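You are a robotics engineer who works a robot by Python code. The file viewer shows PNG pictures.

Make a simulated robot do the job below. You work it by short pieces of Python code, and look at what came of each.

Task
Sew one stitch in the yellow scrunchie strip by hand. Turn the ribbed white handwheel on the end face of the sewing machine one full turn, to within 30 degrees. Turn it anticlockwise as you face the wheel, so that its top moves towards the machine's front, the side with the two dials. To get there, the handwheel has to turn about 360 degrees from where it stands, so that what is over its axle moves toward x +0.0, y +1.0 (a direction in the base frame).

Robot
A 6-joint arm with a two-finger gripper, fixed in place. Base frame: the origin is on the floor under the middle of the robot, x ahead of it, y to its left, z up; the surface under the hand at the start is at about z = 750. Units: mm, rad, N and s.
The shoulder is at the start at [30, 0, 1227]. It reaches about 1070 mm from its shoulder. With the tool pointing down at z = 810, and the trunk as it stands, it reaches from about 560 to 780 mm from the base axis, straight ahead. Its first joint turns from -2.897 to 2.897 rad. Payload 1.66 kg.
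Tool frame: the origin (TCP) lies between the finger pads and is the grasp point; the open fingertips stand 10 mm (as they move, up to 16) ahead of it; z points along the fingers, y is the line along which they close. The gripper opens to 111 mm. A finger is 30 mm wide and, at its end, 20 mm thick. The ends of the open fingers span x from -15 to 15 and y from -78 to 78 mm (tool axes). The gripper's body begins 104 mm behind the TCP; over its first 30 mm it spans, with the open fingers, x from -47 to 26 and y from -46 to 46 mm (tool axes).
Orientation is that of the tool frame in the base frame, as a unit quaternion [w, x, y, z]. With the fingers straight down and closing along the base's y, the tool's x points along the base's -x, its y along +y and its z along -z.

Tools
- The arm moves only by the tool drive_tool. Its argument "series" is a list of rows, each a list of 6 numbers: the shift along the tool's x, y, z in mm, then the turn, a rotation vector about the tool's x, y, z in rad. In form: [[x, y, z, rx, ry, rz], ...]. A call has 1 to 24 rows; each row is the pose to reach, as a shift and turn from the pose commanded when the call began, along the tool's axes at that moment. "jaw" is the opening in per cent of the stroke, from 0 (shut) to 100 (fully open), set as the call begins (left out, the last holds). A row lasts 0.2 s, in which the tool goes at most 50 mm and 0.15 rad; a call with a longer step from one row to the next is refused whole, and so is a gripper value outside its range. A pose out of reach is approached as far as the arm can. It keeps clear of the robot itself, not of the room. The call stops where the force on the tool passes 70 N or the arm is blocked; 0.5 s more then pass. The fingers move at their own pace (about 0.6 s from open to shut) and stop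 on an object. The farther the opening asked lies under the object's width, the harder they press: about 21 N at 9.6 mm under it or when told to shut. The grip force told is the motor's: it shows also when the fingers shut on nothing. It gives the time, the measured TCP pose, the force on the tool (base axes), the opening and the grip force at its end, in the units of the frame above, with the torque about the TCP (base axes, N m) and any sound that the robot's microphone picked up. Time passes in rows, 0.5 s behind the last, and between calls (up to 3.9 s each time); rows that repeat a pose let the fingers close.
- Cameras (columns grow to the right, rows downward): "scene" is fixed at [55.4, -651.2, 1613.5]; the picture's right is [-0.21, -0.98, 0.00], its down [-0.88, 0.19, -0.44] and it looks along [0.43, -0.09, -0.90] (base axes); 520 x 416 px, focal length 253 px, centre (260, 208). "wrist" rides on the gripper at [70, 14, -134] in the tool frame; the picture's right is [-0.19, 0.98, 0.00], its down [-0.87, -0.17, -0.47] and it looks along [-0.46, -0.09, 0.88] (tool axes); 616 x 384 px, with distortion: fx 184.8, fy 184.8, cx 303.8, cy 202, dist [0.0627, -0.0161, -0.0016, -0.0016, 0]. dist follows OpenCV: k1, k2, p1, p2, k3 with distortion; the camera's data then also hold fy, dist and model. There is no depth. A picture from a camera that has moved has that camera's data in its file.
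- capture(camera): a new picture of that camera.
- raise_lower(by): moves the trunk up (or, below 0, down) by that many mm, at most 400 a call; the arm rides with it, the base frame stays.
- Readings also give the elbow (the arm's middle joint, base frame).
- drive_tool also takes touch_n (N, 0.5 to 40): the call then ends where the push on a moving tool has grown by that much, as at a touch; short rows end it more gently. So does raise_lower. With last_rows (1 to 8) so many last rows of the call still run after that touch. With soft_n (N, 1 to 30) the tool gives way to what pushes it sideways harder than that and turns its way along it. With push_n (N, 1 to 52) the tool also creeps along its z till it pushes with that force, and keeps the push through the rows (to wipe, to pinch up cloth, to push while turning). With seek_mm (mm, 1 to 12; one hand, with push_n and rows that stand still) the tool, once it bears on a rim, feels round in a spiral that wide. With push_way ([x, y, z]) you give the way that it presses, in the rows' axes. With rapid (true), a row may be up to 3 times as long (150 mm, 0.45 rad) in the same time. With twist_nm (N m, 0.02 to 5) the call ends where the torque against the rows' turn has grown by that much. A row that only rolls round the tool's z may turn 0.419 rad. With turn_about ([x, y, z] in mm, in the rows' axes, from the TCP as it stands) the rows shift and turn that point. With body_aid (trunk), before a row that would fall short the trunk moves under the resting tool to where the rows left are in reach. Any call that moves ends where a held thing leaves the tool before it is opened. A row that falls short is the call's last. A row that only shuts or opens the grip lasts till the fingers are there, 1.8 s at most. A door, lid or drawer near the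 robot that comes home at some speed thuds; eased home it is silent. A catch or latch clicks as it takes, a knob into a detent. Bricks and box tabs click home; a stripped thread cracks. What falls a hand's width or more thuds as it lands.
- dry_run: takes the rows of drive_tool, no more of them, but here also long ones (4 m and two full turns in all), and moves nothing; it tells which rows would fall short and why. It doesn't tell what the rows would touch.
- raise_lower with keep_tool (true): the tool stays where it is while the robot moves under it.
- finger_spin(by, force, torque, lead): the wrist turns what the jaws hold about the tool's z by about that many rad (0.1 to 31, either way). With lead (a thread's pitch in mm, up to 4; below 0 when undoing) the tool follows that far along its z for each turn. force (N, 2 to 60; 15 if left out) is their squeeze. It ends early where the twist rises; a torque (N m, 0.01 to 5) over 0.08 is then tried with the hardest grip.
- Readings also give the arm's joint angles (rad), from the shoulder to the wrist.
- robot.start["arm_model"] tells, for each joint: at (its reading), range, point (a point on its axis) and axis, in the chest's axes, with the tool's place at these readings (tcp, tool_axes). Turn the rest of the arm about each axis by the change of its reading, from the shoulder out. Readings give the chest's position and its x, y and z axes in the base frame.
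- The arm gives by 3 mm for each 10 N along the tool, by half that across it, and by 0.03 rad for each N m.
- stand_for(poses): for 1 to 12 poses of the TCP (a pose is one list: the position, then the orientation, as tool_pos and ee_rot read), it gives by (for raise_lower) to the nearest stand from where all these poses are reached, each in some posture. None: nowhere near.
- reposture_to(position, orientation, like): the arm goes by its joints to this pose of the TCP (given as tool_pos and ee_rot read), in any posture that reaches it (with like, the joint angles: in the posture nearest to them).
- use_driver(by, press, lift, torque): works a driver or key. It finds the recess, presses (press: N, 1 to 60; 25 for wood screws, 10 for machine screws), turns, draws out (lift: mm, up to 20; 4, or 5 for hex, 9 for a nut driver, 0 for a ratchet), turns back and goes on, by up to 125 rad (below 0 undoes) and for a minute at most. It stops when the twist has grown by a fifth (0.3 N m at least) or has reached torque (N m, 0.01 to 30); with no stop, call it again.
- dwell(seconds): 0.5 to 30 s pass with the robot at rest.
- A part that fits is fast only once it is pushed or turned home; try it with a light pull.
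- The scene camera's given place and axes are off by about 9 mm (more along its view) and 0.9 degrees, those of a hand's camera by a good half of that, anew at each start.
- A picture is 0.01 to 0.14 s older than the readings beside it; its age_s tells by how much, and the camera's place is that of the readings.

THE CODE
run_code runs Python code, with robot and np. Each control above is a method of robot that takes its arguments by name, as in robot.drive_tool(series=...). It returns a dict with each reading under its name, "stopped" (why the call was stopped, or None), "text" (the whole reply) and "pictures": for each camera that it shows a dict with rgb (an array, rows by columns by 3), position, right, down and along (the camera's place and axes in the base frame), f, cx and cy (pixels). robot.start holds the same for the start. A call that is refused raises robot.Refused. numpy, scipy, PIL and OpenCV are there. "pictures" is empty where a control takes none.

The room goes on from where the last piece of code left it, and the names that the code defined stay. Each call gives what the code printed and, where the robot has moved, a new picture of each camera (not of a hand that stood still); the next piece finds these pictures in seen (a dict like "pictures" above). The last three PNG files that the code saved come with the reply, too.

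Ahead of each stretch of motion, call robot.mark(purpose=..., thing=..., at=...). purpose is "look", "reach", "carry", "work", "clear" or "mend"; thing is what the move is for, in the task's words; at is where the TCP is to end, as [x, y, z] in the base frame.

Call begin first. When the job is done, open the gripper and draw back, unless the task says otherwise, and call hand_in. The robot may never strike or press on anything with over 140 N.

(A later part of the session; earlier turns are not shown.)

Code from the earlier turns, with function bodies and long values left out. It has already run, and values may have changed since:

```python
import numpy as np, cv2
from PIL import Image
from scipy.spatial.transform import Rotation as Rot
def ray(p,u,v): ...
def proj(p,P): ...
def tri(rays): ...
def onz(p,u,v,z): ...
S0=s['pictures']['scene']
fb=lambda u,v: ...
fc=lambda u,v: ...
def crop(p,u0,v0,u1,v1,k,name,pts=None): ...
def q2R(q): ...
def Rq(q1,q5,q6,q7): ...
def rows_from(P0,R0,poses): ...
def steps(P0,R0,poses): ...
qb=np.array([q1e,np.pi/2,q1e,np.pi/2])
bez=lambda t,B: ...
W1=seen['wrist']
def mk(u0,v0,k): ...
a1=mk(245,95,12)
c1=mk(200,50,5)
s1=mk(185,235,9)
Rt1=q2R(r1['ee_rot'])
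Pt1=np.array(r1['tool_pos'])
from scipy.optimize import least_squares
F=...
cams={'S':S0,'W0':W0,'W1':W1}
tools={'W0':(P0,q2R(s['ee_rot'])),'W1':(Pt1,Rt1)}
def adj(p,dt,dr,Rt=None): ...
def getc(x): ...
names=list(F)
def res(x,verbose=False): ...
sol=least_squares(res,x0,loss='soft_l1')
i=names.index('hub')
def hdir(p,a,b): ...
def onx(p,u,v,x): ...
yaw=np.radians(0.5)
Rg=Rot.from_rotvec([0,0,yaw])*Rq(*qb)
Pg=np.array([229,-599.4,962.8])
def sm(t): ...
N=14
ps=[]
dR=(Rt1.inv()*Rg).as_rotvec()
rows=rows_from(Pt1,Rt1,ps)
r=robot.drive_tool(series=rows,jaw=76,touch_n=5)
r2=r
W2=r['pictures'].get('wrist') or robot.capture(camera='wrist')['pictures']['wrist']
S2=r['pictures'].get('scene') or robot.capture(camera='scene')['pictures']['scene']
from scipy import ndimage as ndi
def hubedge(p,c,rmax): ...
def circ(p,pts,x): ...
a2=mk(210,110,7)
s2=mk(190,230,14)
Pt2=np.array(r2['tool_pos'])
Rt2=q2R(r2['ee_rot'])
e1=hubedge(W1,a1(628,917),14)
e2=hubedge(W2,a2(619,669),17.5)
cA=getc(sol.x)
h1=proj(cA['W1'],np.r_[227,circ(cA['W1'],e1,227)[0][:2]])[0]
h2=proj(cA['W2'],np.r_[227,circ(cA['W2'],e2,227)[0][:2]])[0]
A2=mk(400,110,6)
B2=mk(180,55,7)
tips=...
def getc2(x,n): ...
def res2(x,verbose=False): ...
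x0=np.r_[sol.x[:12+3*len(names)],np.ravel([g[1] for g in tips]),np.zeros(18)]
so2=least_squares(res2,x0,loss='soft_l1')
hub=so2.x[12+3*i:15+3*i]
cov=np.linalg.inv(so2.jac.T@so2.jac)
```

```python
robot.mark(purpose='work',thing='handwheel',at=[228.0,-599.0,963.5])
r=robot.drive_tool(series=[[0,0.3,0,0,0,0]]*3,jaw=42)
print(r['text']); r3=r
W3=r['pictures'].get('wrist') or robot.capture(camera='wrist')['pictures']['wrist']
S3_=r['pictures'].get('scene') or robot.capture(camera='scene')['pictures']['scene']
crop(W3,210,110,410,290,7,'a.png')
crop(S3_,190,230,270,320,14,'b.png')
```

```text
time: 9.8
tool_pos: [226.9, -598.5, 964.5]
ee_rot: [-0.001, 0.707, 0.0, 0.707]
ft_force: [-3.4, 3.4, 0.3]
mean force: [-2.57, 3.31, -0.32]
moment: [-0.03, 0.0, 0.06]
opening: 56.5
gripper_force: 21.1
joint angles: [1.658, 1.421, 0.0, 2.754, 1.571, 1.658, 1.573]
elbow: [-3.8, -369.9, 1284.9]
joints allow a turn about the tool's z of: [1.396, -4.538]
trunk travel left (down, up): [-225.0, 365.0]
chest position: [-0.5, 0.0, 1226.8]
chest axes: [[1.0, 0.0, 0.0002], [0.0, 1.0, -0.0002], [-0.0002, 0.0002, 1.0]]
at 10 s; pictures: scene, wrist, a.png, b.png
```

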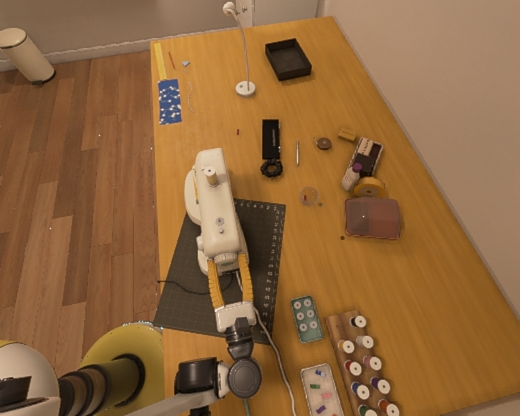

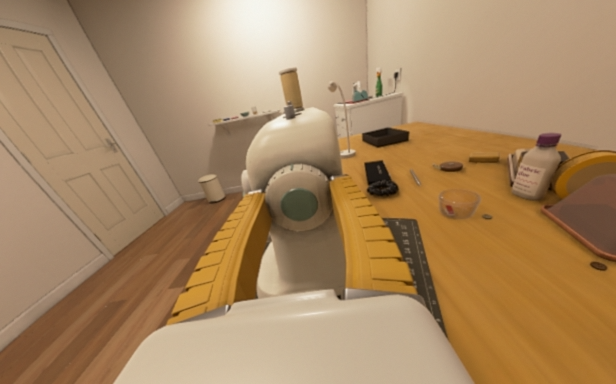

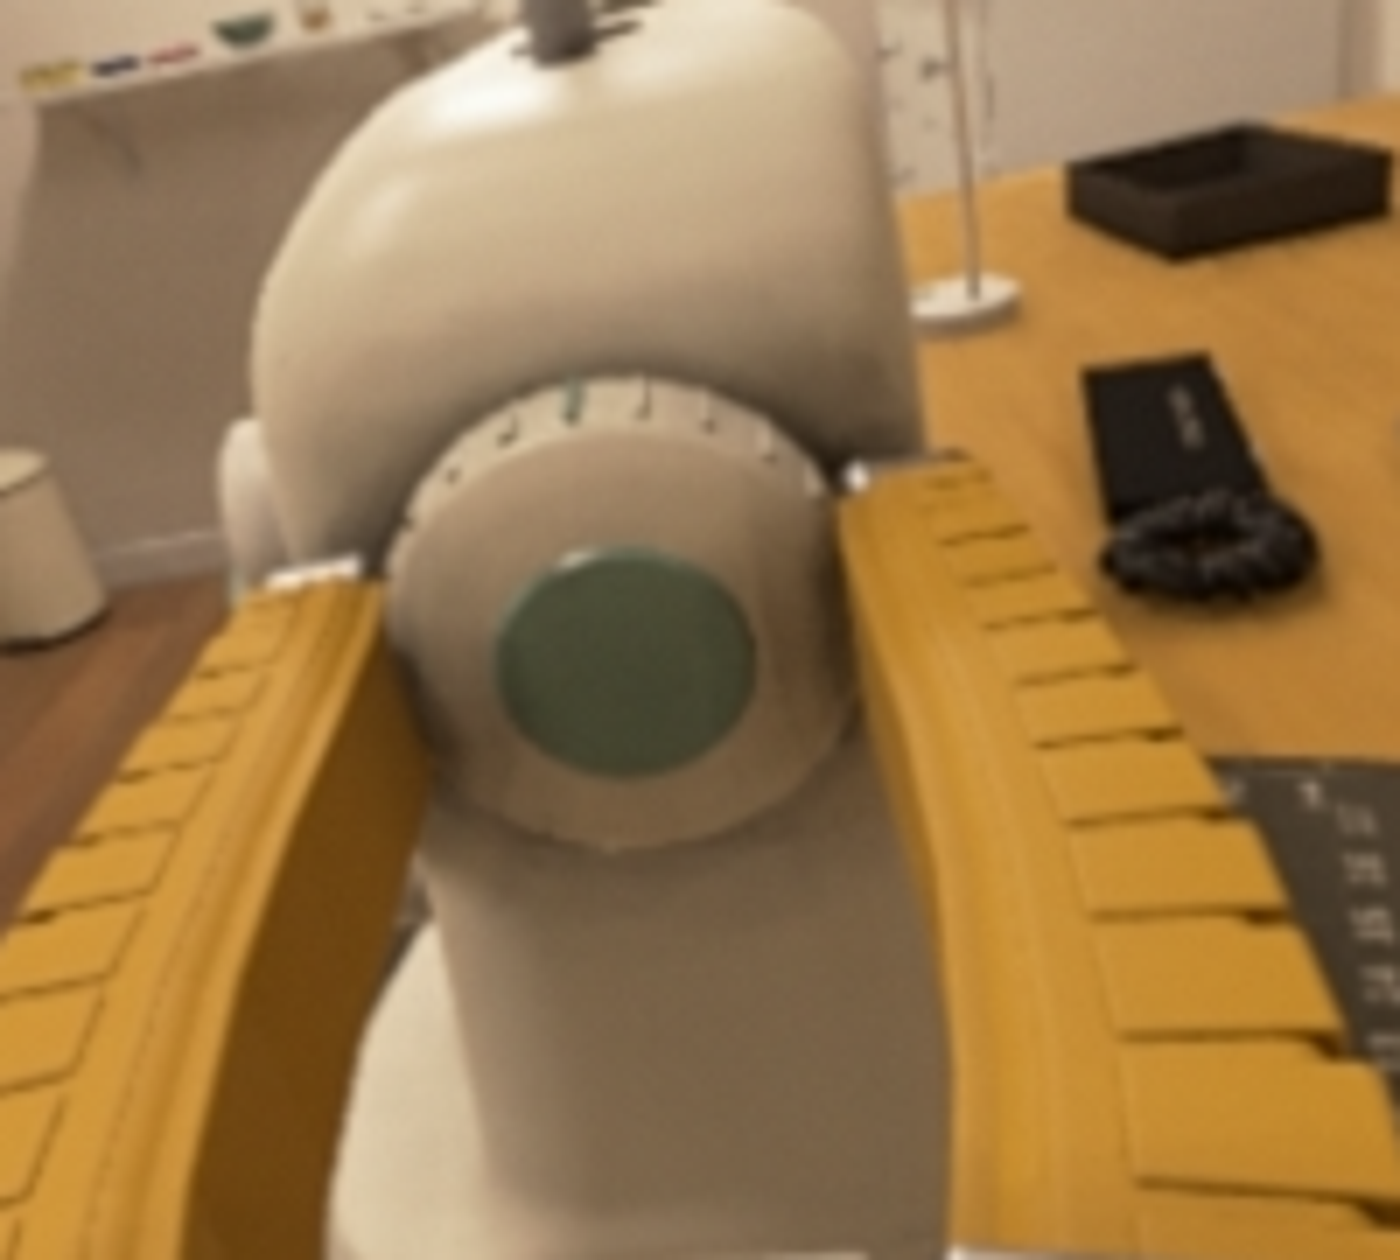

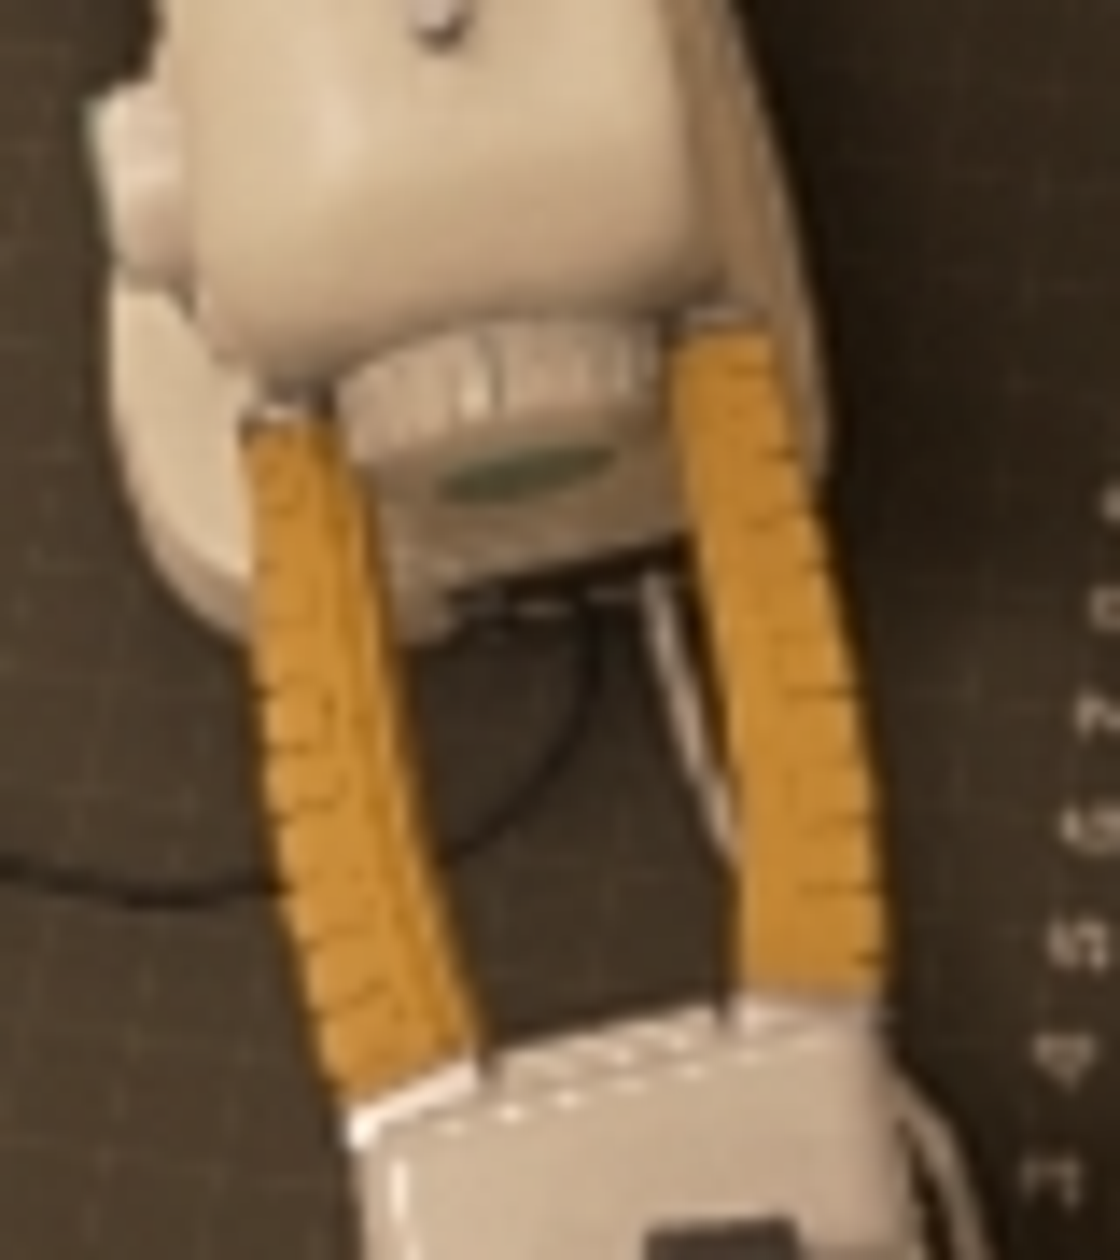

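```python
def roll_rows(ang,N,sh=(0,0,0)):
    w=np.ones(N); w[0]=.35;w[1]=.7;w[-1]=.3;w[-2]=.65
    u=np.cumsum(w)/w.sum()
    return [[float(sh[0]*min(1,4*x)),float(sh[1]*min(1,4*x)),float(sh[2]*min(1,4*x)),0.,0.,float(ang*x)] for x in u]
rows=roll_rows(-np.radians(240),20,(-0.2,-0.3,0))
print('top moves',Rot.from_rotvec(q2R(r3['ee_rot']).apply([0,0,-.1])).apply([0,0,1]).round(3))
d=robot.dry_run(series=rows)['text'];print(d)
if 'every row' in d:
    robot.mark(purpose='work',thing='handwheel',at=[228.0,-598.5,963.8])
    r=robot.drive_tool(series=rows,twist_nm=1.0)
    print(r['text']); r4=r
    W4=r['pictures'].get('wrist') or robot.capture(camera='wrist')['pictures']['wrist']
    S4=r['pictures'].get('scene') or robot.capture(camera='scene')['pictures']['scene']
    crop(W4,210,110,410,290,7,'a.png')
    crop(S4,190,230,270,320,14,'b.png')
```

```text
top moves [-0.     0.1    0.995]
every row is in reach
time: 14.1
tool_pos: [227.8, -596.9, 964.1]
ee_rot: [0.613, -0.356, 0.61, -0.355]
ft_force: [-1.7, 2.8, 5.7]
moment: [0.01, -0.05, -0.01]
opening: 56.5
gripper_force: 20.7
joint angles: [1.658, 1.421, 0.0, 2.754, 1.574, 1.66, -2.623]
elbow: [-3.8, -369.9, 1284.9]
joints allow a turn about the tool's z of: [5.585, -0.349]
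trunk travel left (down, up): [-225.0, 365.0]
chest position: [-0.5, 1.1, 1227.1]
chest axes: [[1.0, 0.0, 0.0003], [0.0, 1.0, -0.0006], [-0.0003, 0.0006, 1.0]]
at 14 s; pictures: scene, wrist, a.png, b.png
```

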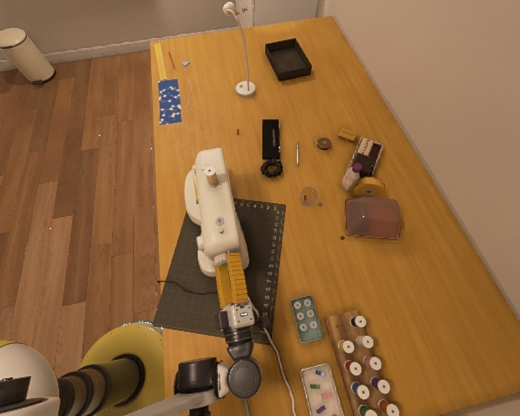

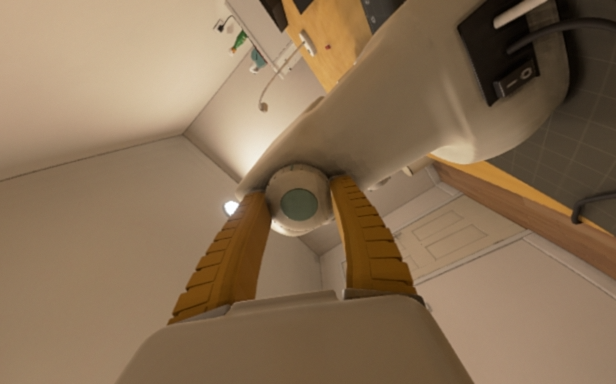

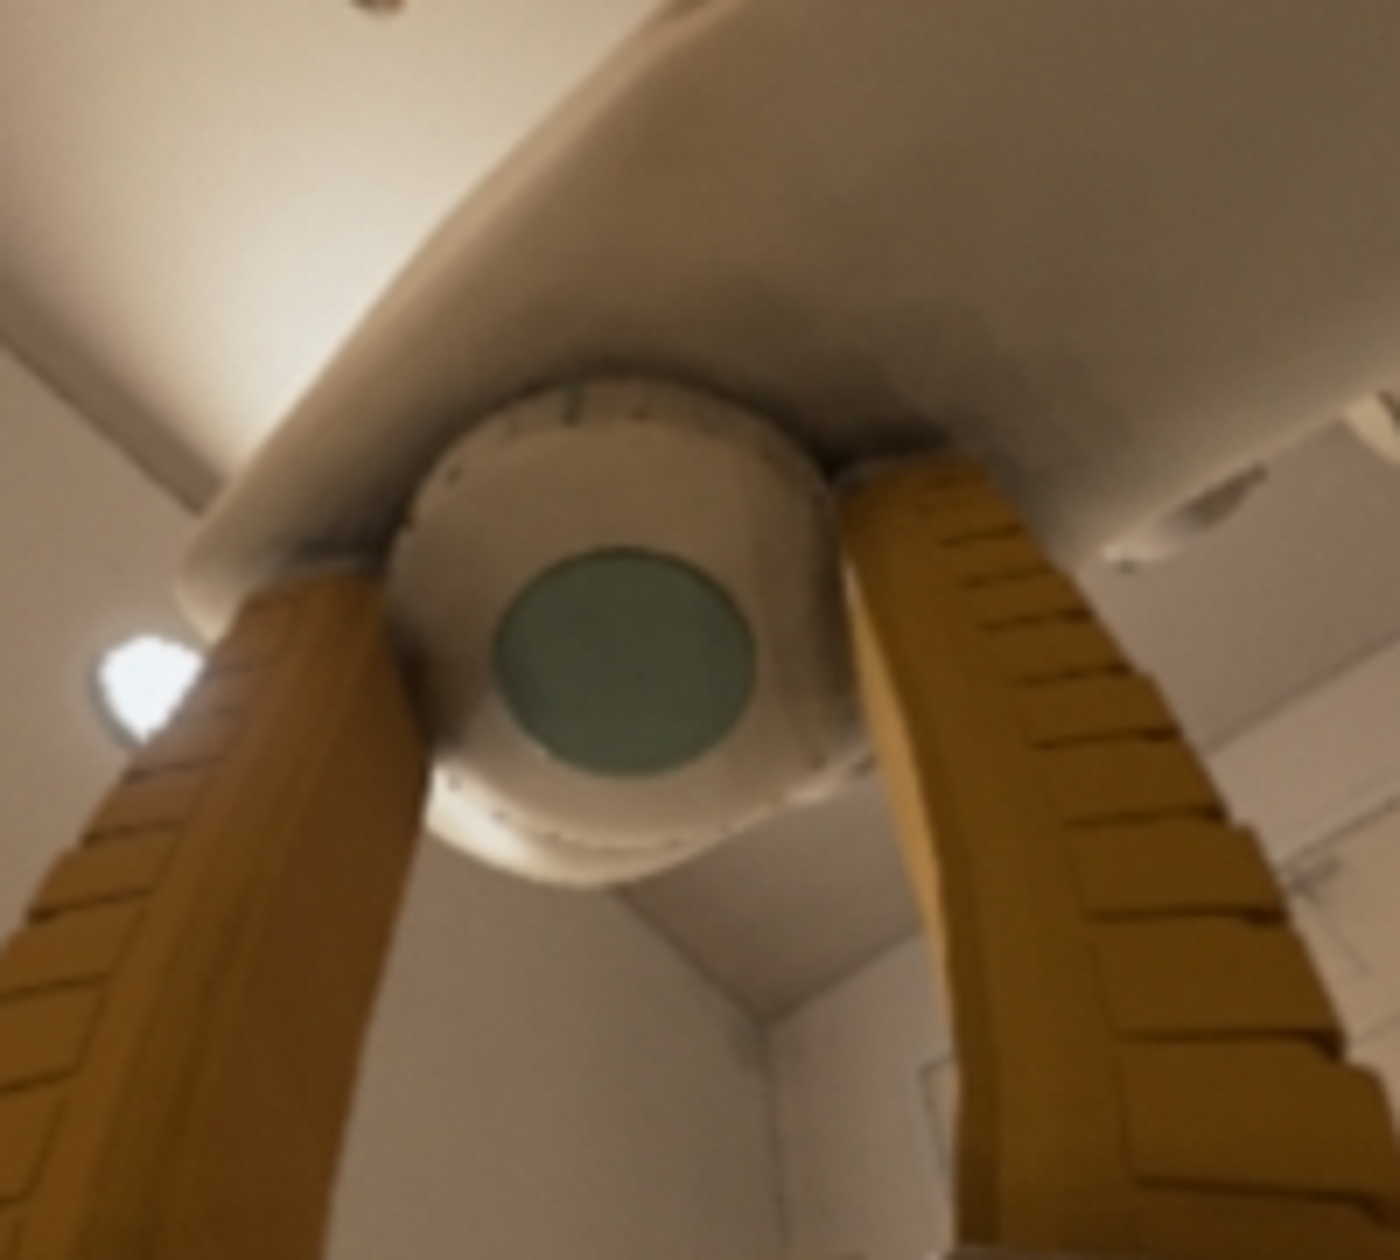

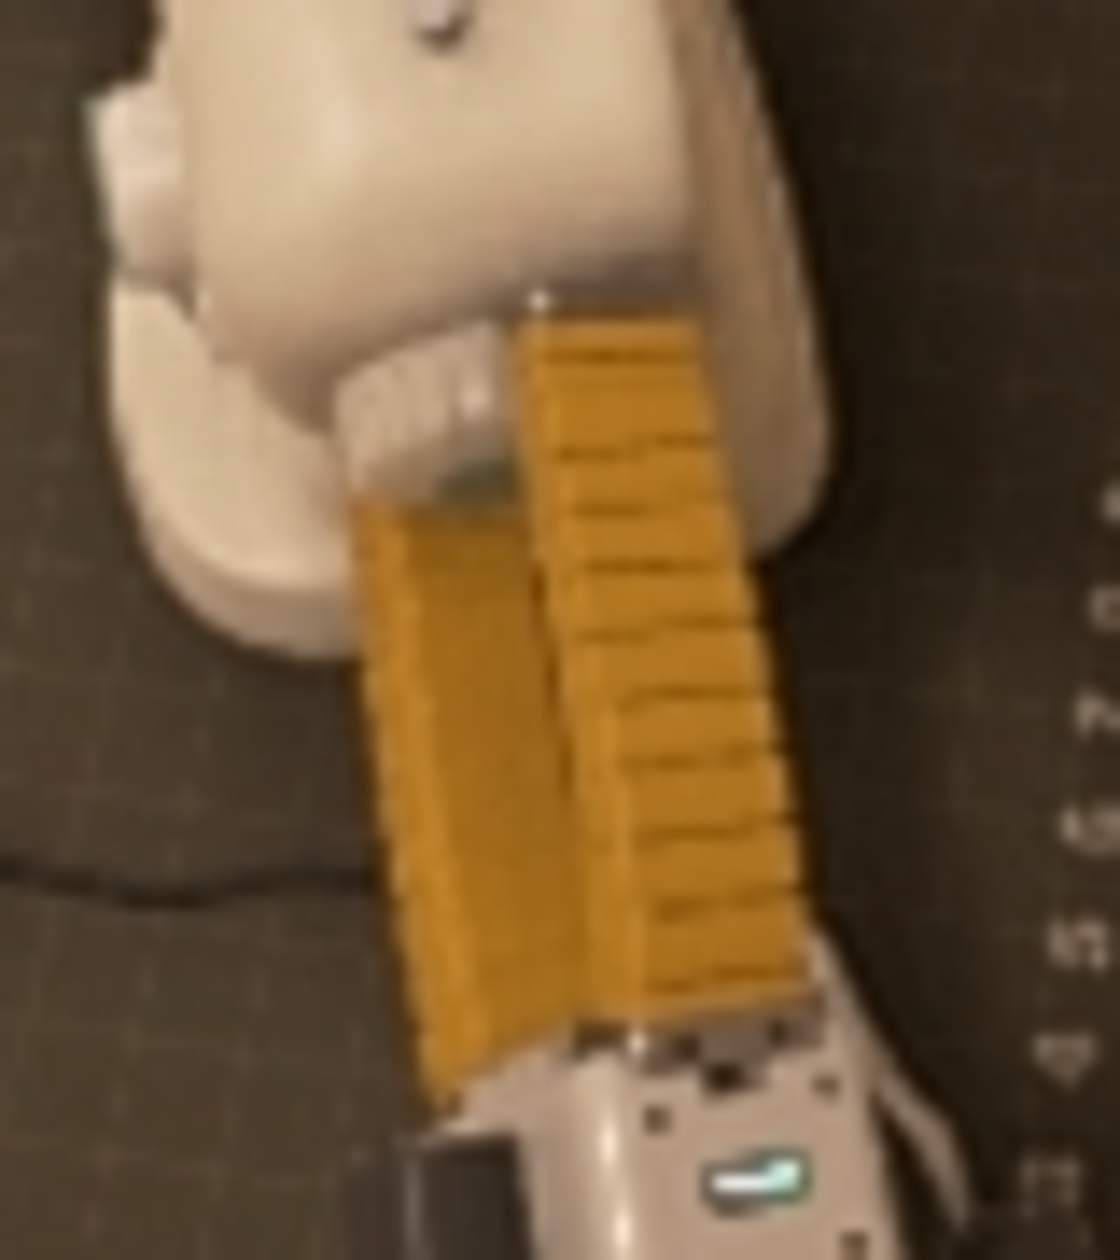

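```python
sh=q2R(r4['ee_rot']).inv().apply([0,0.4,0.4])
rows=[[0.]*6]*2+roll_rows(np.radians(120),8,sh)
print(np.diff([x[5] for x in rows]).max())
robot.mark(purpose='reach',thing='handwheel',at=[228.0,-598.0,964.0])
r=robot.drive_tool(series=rows,jaw=72)
print(r['text']); r5=r
W5=r['pictures'].get('wrist') or robot.capture(camera='wrist')['pictures']['wrist']
S5=r['pictures'].get('scene') or robot.capture(camera='scene')['pictures']['scene']
crop(W5,210,110,410,290,7,'a.png')
crop(S5,190,230,270,320,14,'b.png')
```

```text
0.34906585039886595
time: 17.3
tool_pos: [229.1, -597.7, 963.6]
ee_rot: [0.612, 0.355, 0.612, 0.353]
ft_force: [-0.7, -0.1, 0.1]
moment: [-0.03, -0.01, 0.0]
opening: 80.8
gripper_force: 1.1
joint angles: [1.656, 1.419, 0.0, 2.758, 1.571, 1.655, -0.522]
elbow: [1.3, -367.9, 1283.5]
joints allow a turn about the tool's z of: [3.491, -2.443]
trunk travel left (down, up): [-225.0, 365.0]
chest position: [-0.2, 0.6, 1227.1]
chest axes: [[1.0, 0.0, 0.0], [0.0, 1.0, -0.0001], [0.0, 0.0001, 1.0]]
at 17 s; pictures: scene, wrist, a.png, b.png
```

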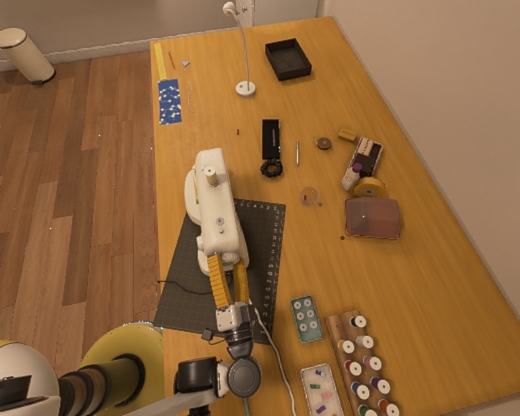

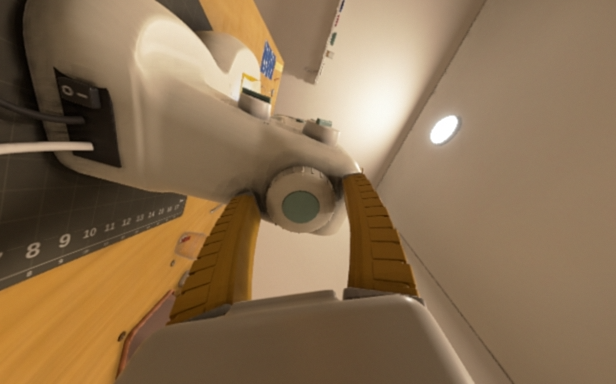

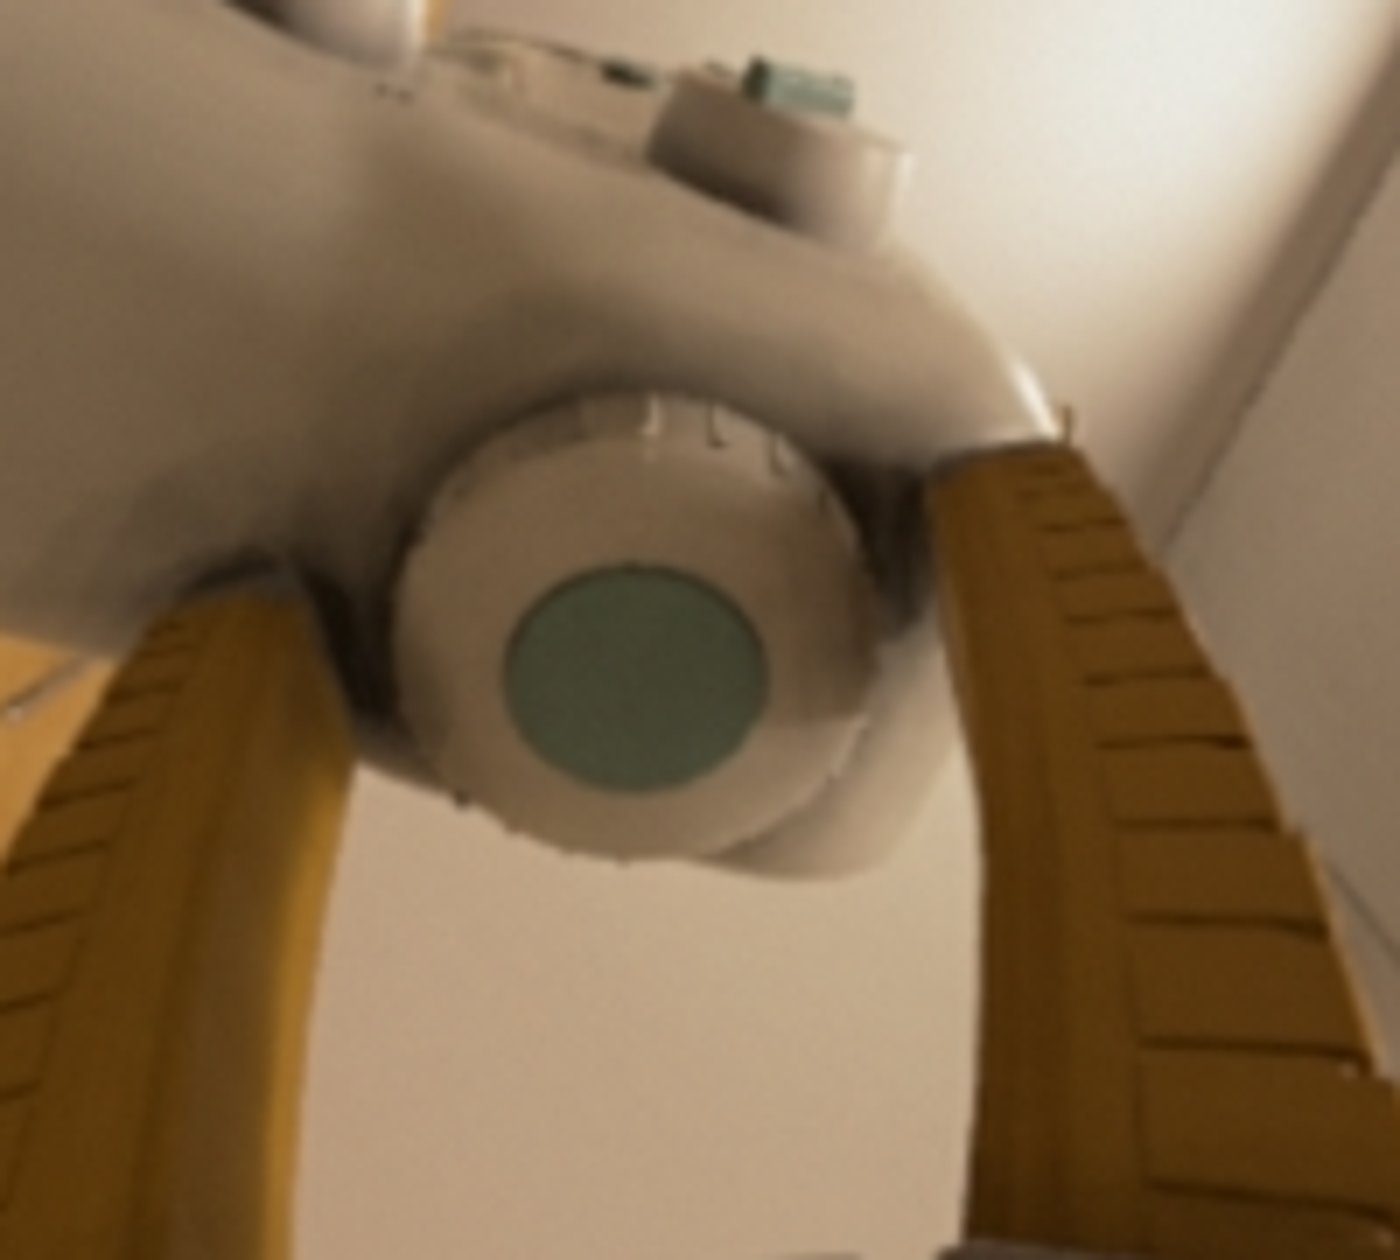

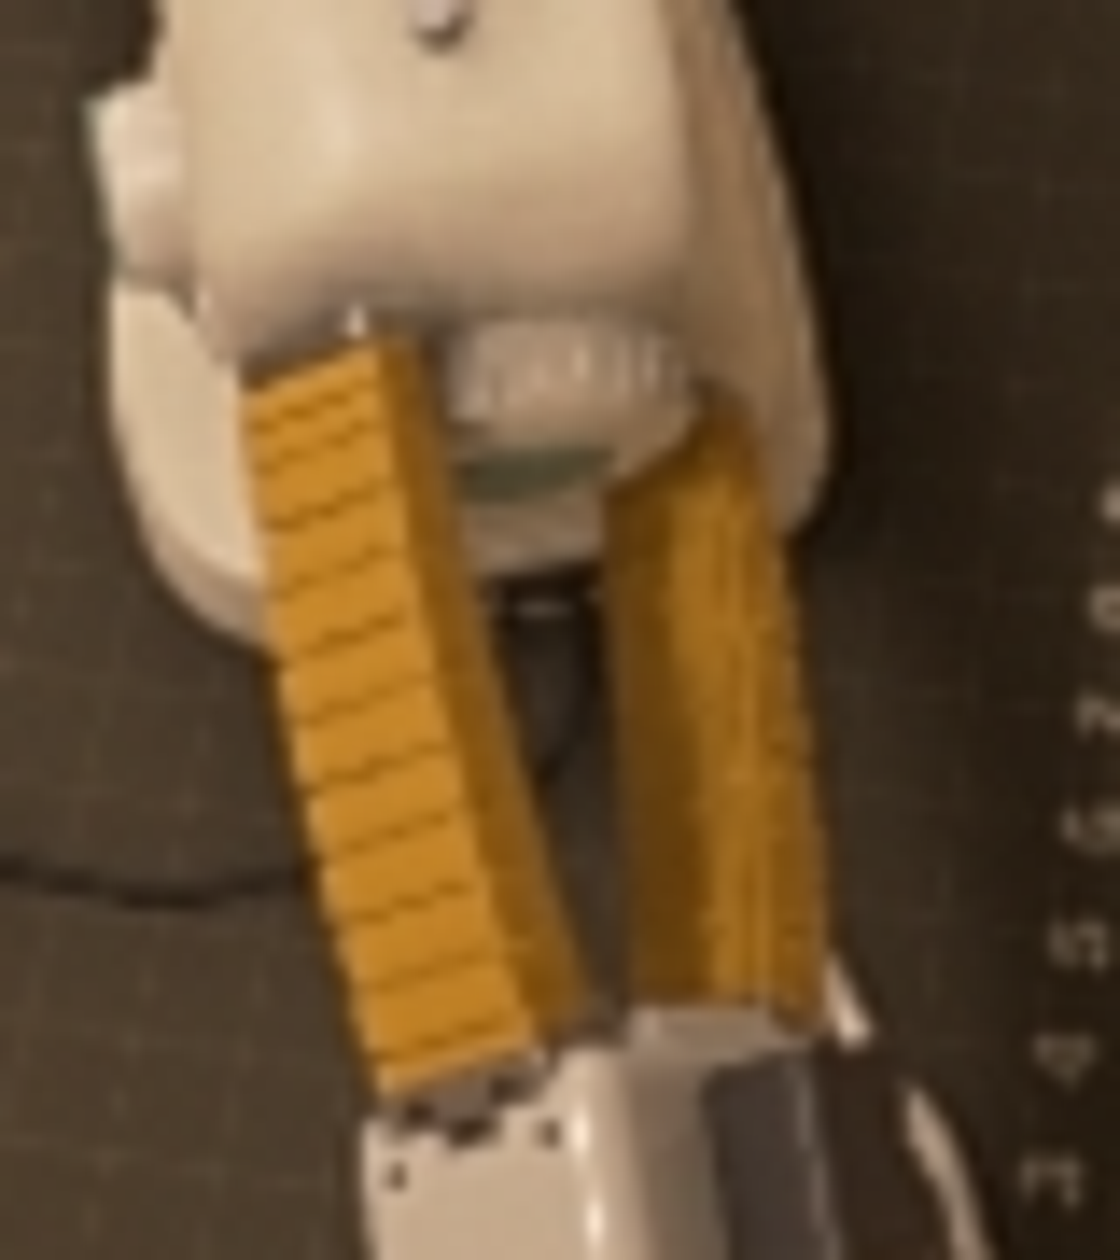

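```python
def cal(W,r): return adj(W,so2.x[6:9],so2.x[9:12]/100,q2R(r['ee_rot']))
A=[];b=[]
for nm,W,rr,c in(('2',W2,r2,(619,669)),('3',W3,r3,(626,662)),('4',W4,r4,(625,662)),('5',W5,r5,(636,680))):
    e=hubedge(W,a2(*c),17.5); cc,sd=circ(cal(W,rr),e,227)
    Rt=q2R(rr['ee_rot']); print(nm,cc.round(2),round(sd,2),Rt.inv().apply(np.r_[227,cc[:2]]-rr['tool_pos']).round(1))
    M=Rt.as_matrix()[1:,:2]; A.append(np.c_[np.eye(2),M]); b.append(cc[:2])
x=np.linalg.lstsq(np.vstack(A),np.concatenate(b),rcond=None)[0]; print(x.round(2))
```

```text
2 [-598.78  963.62   16.34] 0.35 [-0.4  0.5 -0.7]
3 [-600.4   962.81   16.33] 0.37 [-1.7  1.9  0.1]
4 [-595.39  965.21   16.58] 0.16 [-1.9 -0.2 -0.8]
5 [-600.59  966.7    16.74] 0.17 [-4.1  1.2 -2.1]
[-598.54  965.16   -2.3     0.98]
at 17 s; pictures: none, as the robot has not moved
```

```python
sh=[float(v) for v in q2R(r5['ee_rot']).inv().apply([-0.5,-0.6,1.2])]
robot.mark(purpose='work',thing='handwheel',at=[228.0,-598.3,964.8])
r=robot.drive_tool(series=[sh+[0.,0.,0.]]*3,jaw=42)
print(r['text']); r6=r
W6=r['pictures'].get('wrist') or robot.capture(camera='wrist')['pictures']['wrist']
crop(W6,210,110,410,290,7,'c.png')
if r['stopped'] is None and r['gripper_force']>15 and 52<r['opening']<62 and np.linalg.norm(r['ft_force'])<15:
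    r=robot.drive_tool(series=roll_rows(-np.radians(120),11),twist_nm=1.0)
    print(r['text']); r7=r
    W7=r['pictures'].get('wrist') or robot.capture(camera='wrist')['pictures']['wrist']
    S7=r['pictures'].get('scene') or robot.capture(camera='scene')['pictures']['scene']
    crop(W7,210,110,410,290,7,'a.png')
    crop(S7,190,230,270,320,14,'b.png')
```

```text
time: 18.4
tool_pos: [227.0, -599.1, 964.9]
ee_rot: [0.613, 0.355, 0.611, 0.354]
ft_force: [-2.5, 2.4, 0.7]
mean force: [-0.66, 0.2, 0.19]
moment: [0.04, -0.01, 0.01]
opening: 56.3
gripper_force: 21.1
joint angles: [1.66, 1.417, 0.0, 2.754, 1.571, 1.658, -0.522]
elbow: [-0.0, -371.1, 1282.8]
joints allow a turn about the tool's z of: [3.491, -2.443]
trunk travel left (down, up): [-225.0, 365.0]
chest position: [-0.6, 0.7, 1227.1]
chest axes: [[1.0, 0.0, 0.0004], [0.0, 1.0, -0.0002], [-0.0004, 0.0002, 1.0]]
time: 20.9
tool_pos: [227.1, -599.0, 964.9]
ee_rot: [0.613, -0.354, 0.612, -0.352]
ft_force: [-2.8, 1.2, 3.4]
moment: [0.03, -0.08, 0.03]
opening: 56.3
gripper_force: 20.7
joint angles: [1.658, 1.417, 0.0, 2.752, 1.571, 1.66, -2.616]
elbow: [-0.0, -371.1, 1282.8]
joints allow a turn about the tool's z of: [5.585, -0.349]
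trunk travel left (down, up): [-225.0, 365.0]
chest position: [-0.5, 0.8, 1227.1]
chest axes: [[1.0, 0.0, 0.0003], [0.0, 1.0, -0.0003], [-0.0003, 0.0003, 1.0]]
at 21 s; pictures: scene, wrist, c.png, a.png, b.png
```

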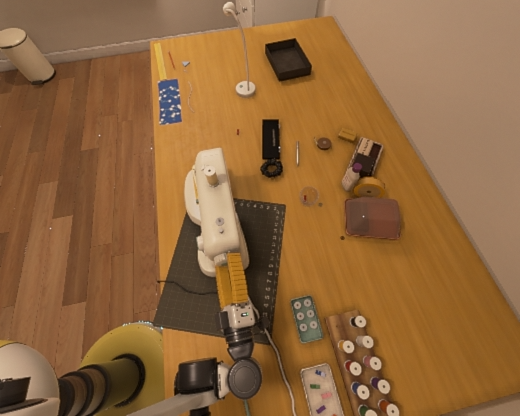

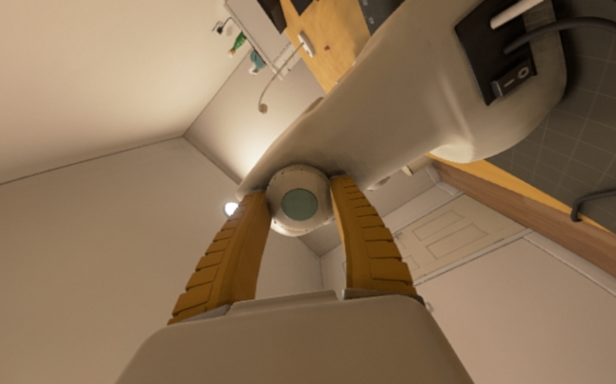

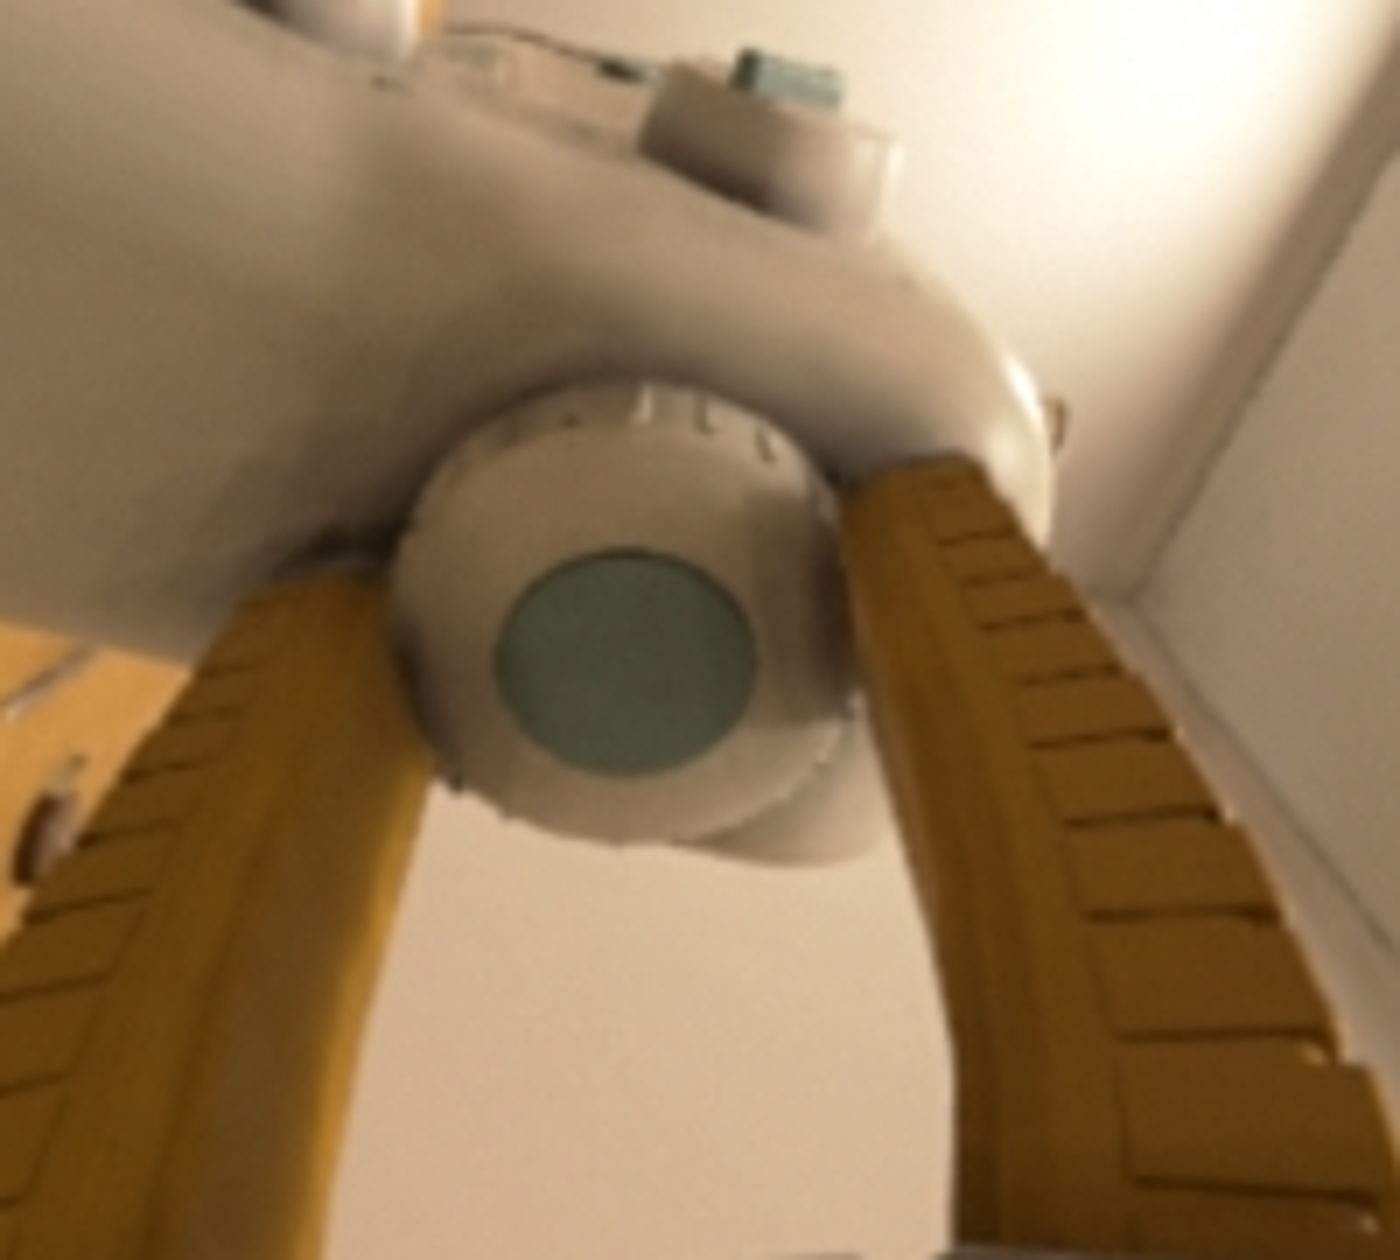

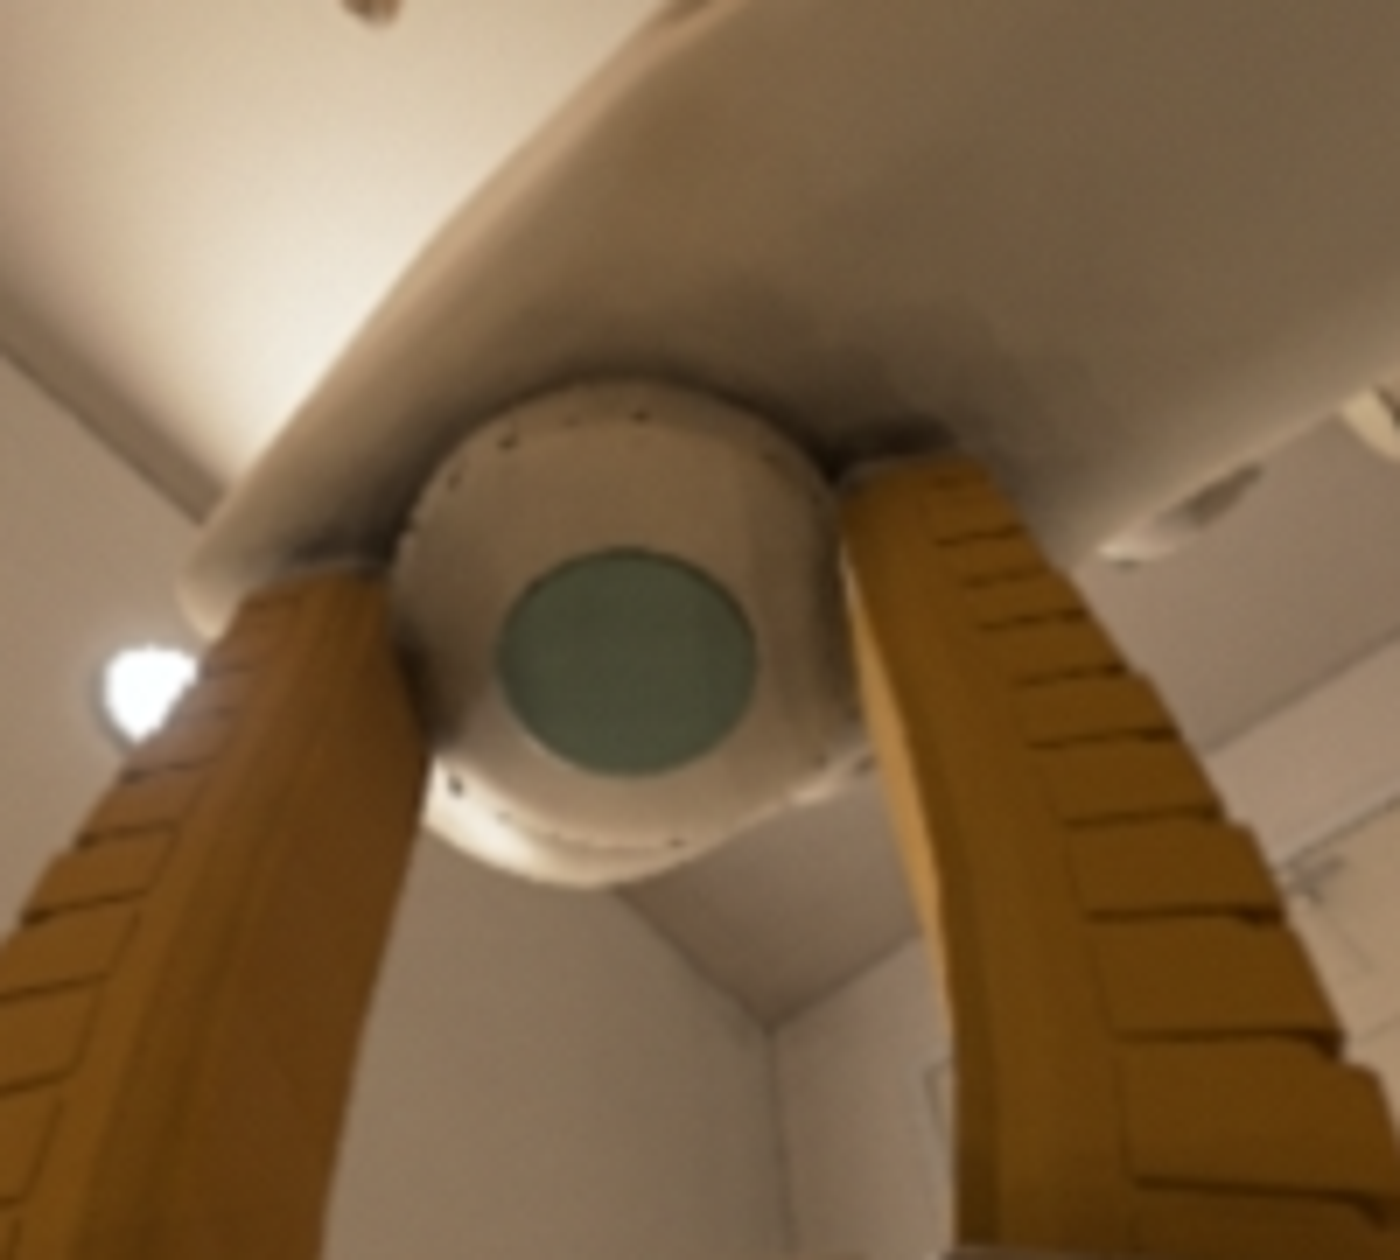

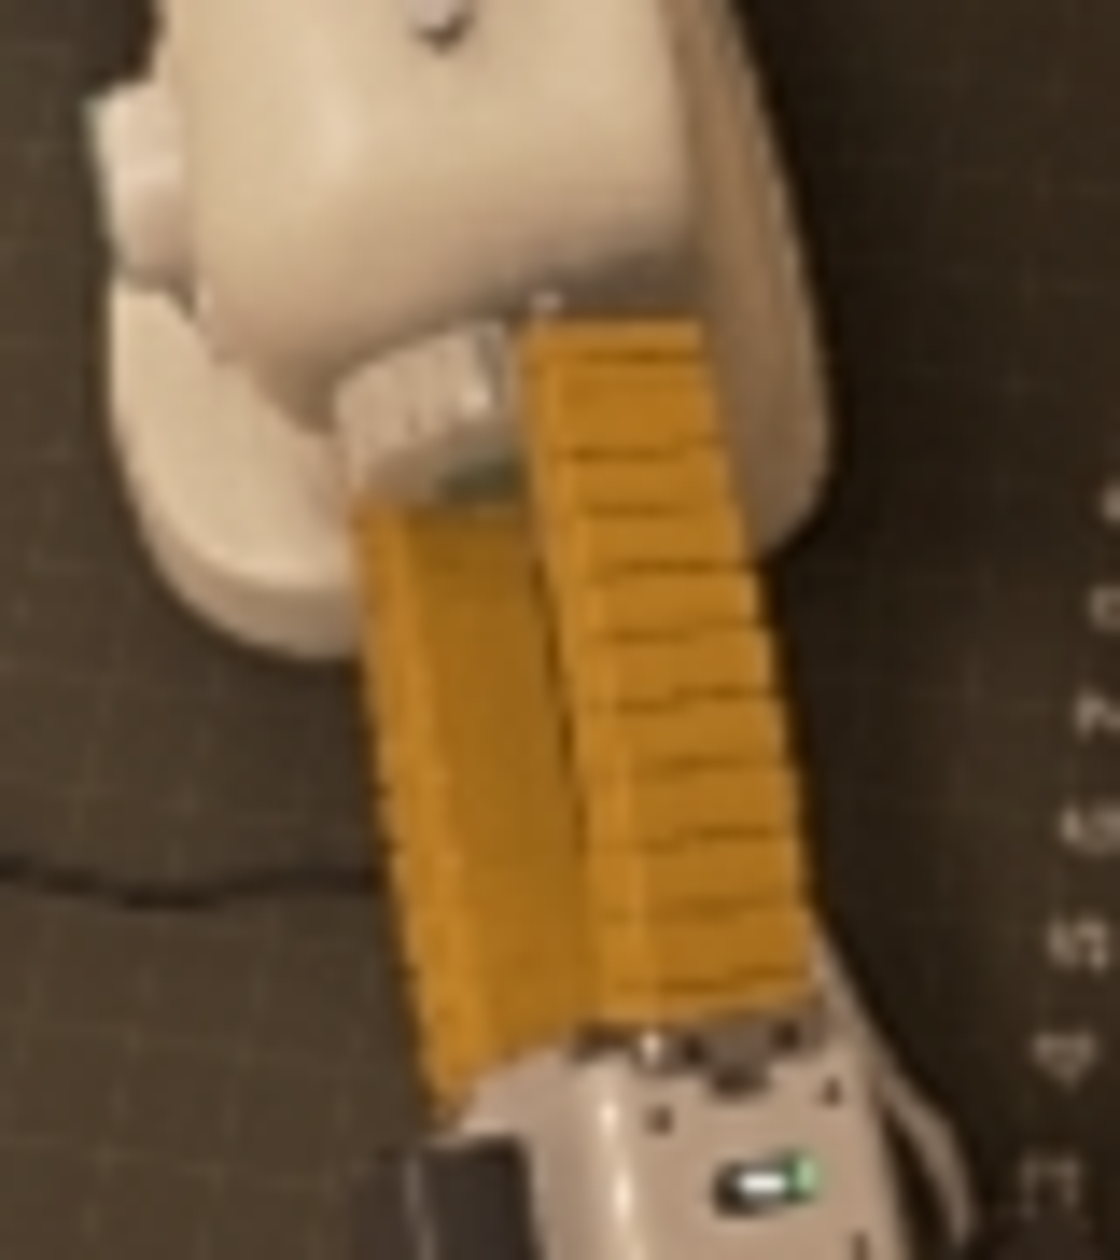

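```python
Rn=q2R(r7['ee_rot'])
rows=[[0.]*6]*2+[[float(v) for v in Rn.inv().apply([-dx,0,dz])]+[0.,0.,0.] for dx,dz in[(6,0),(20,0),(40,2),(62,7),(80,13),(90,17)]]
d=robot.dry_run(series=rows)['text'];print(d)
robot.mark(purpose='clear',thing='handwheel',at=[138.0,-599.0,982.0])
r=robot.drive_tool(series=rows,jaw=100)
print(r['text']); r8=r
W8=r['pictures'].get('wrist') or robot.capture(camera='wrist')['pictures']['wrist']
S8=r['pictures'].get('scene') or robot.capture(camera='scene')['pictures']['scene']
cmp_=np.hstack([S0['rgb'][140:290,175:265],S8['rgb'][140:290,175:265]])
Image.fromarray(cmp_).resize((180*8,150*8),Image.BICUBIC).save('a.png')
Image.fromarray(np.clip(np.abs(S0['rgb'].astype(int)-S8['rgb'])*3,0,255).astype('uint8')).resize((1040,832)).save('b.png')
crop(W8,230,110,380,260,8,'c.png')
```

```text
every row is in reach
time: 24.3
tool_pos: [137.8, -598.5, 982.6]
ee_rot: [0.611, -0.354, 0.614, -0.353]
ft_force: [0.6, -0.2, -0.5]
moment: [-0.01, -0.01, 0.01]
opening: 110.8
gripper_force: 0.1
joint angles: [1.803, 1.391, 0.0, 2.702, 1.569, 1.803, -2.618]
elbow: [-54.9, -360.6, 1294.2]
joints allow a turn about the tool's z of: [5.585, -0.349]
trunk travel left (down, up): [-225.0, 365.0]
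chest position: [-0.3, 0.6, 1227.1]
chest axes: [[1.0, 0.0, 0.0001], [0.0, 1.0, -0.0001], [-0.0001, 0.0001, 1.0]]
at 24 s; pictures: scene, wrist, a.png, b.png, c.png
```

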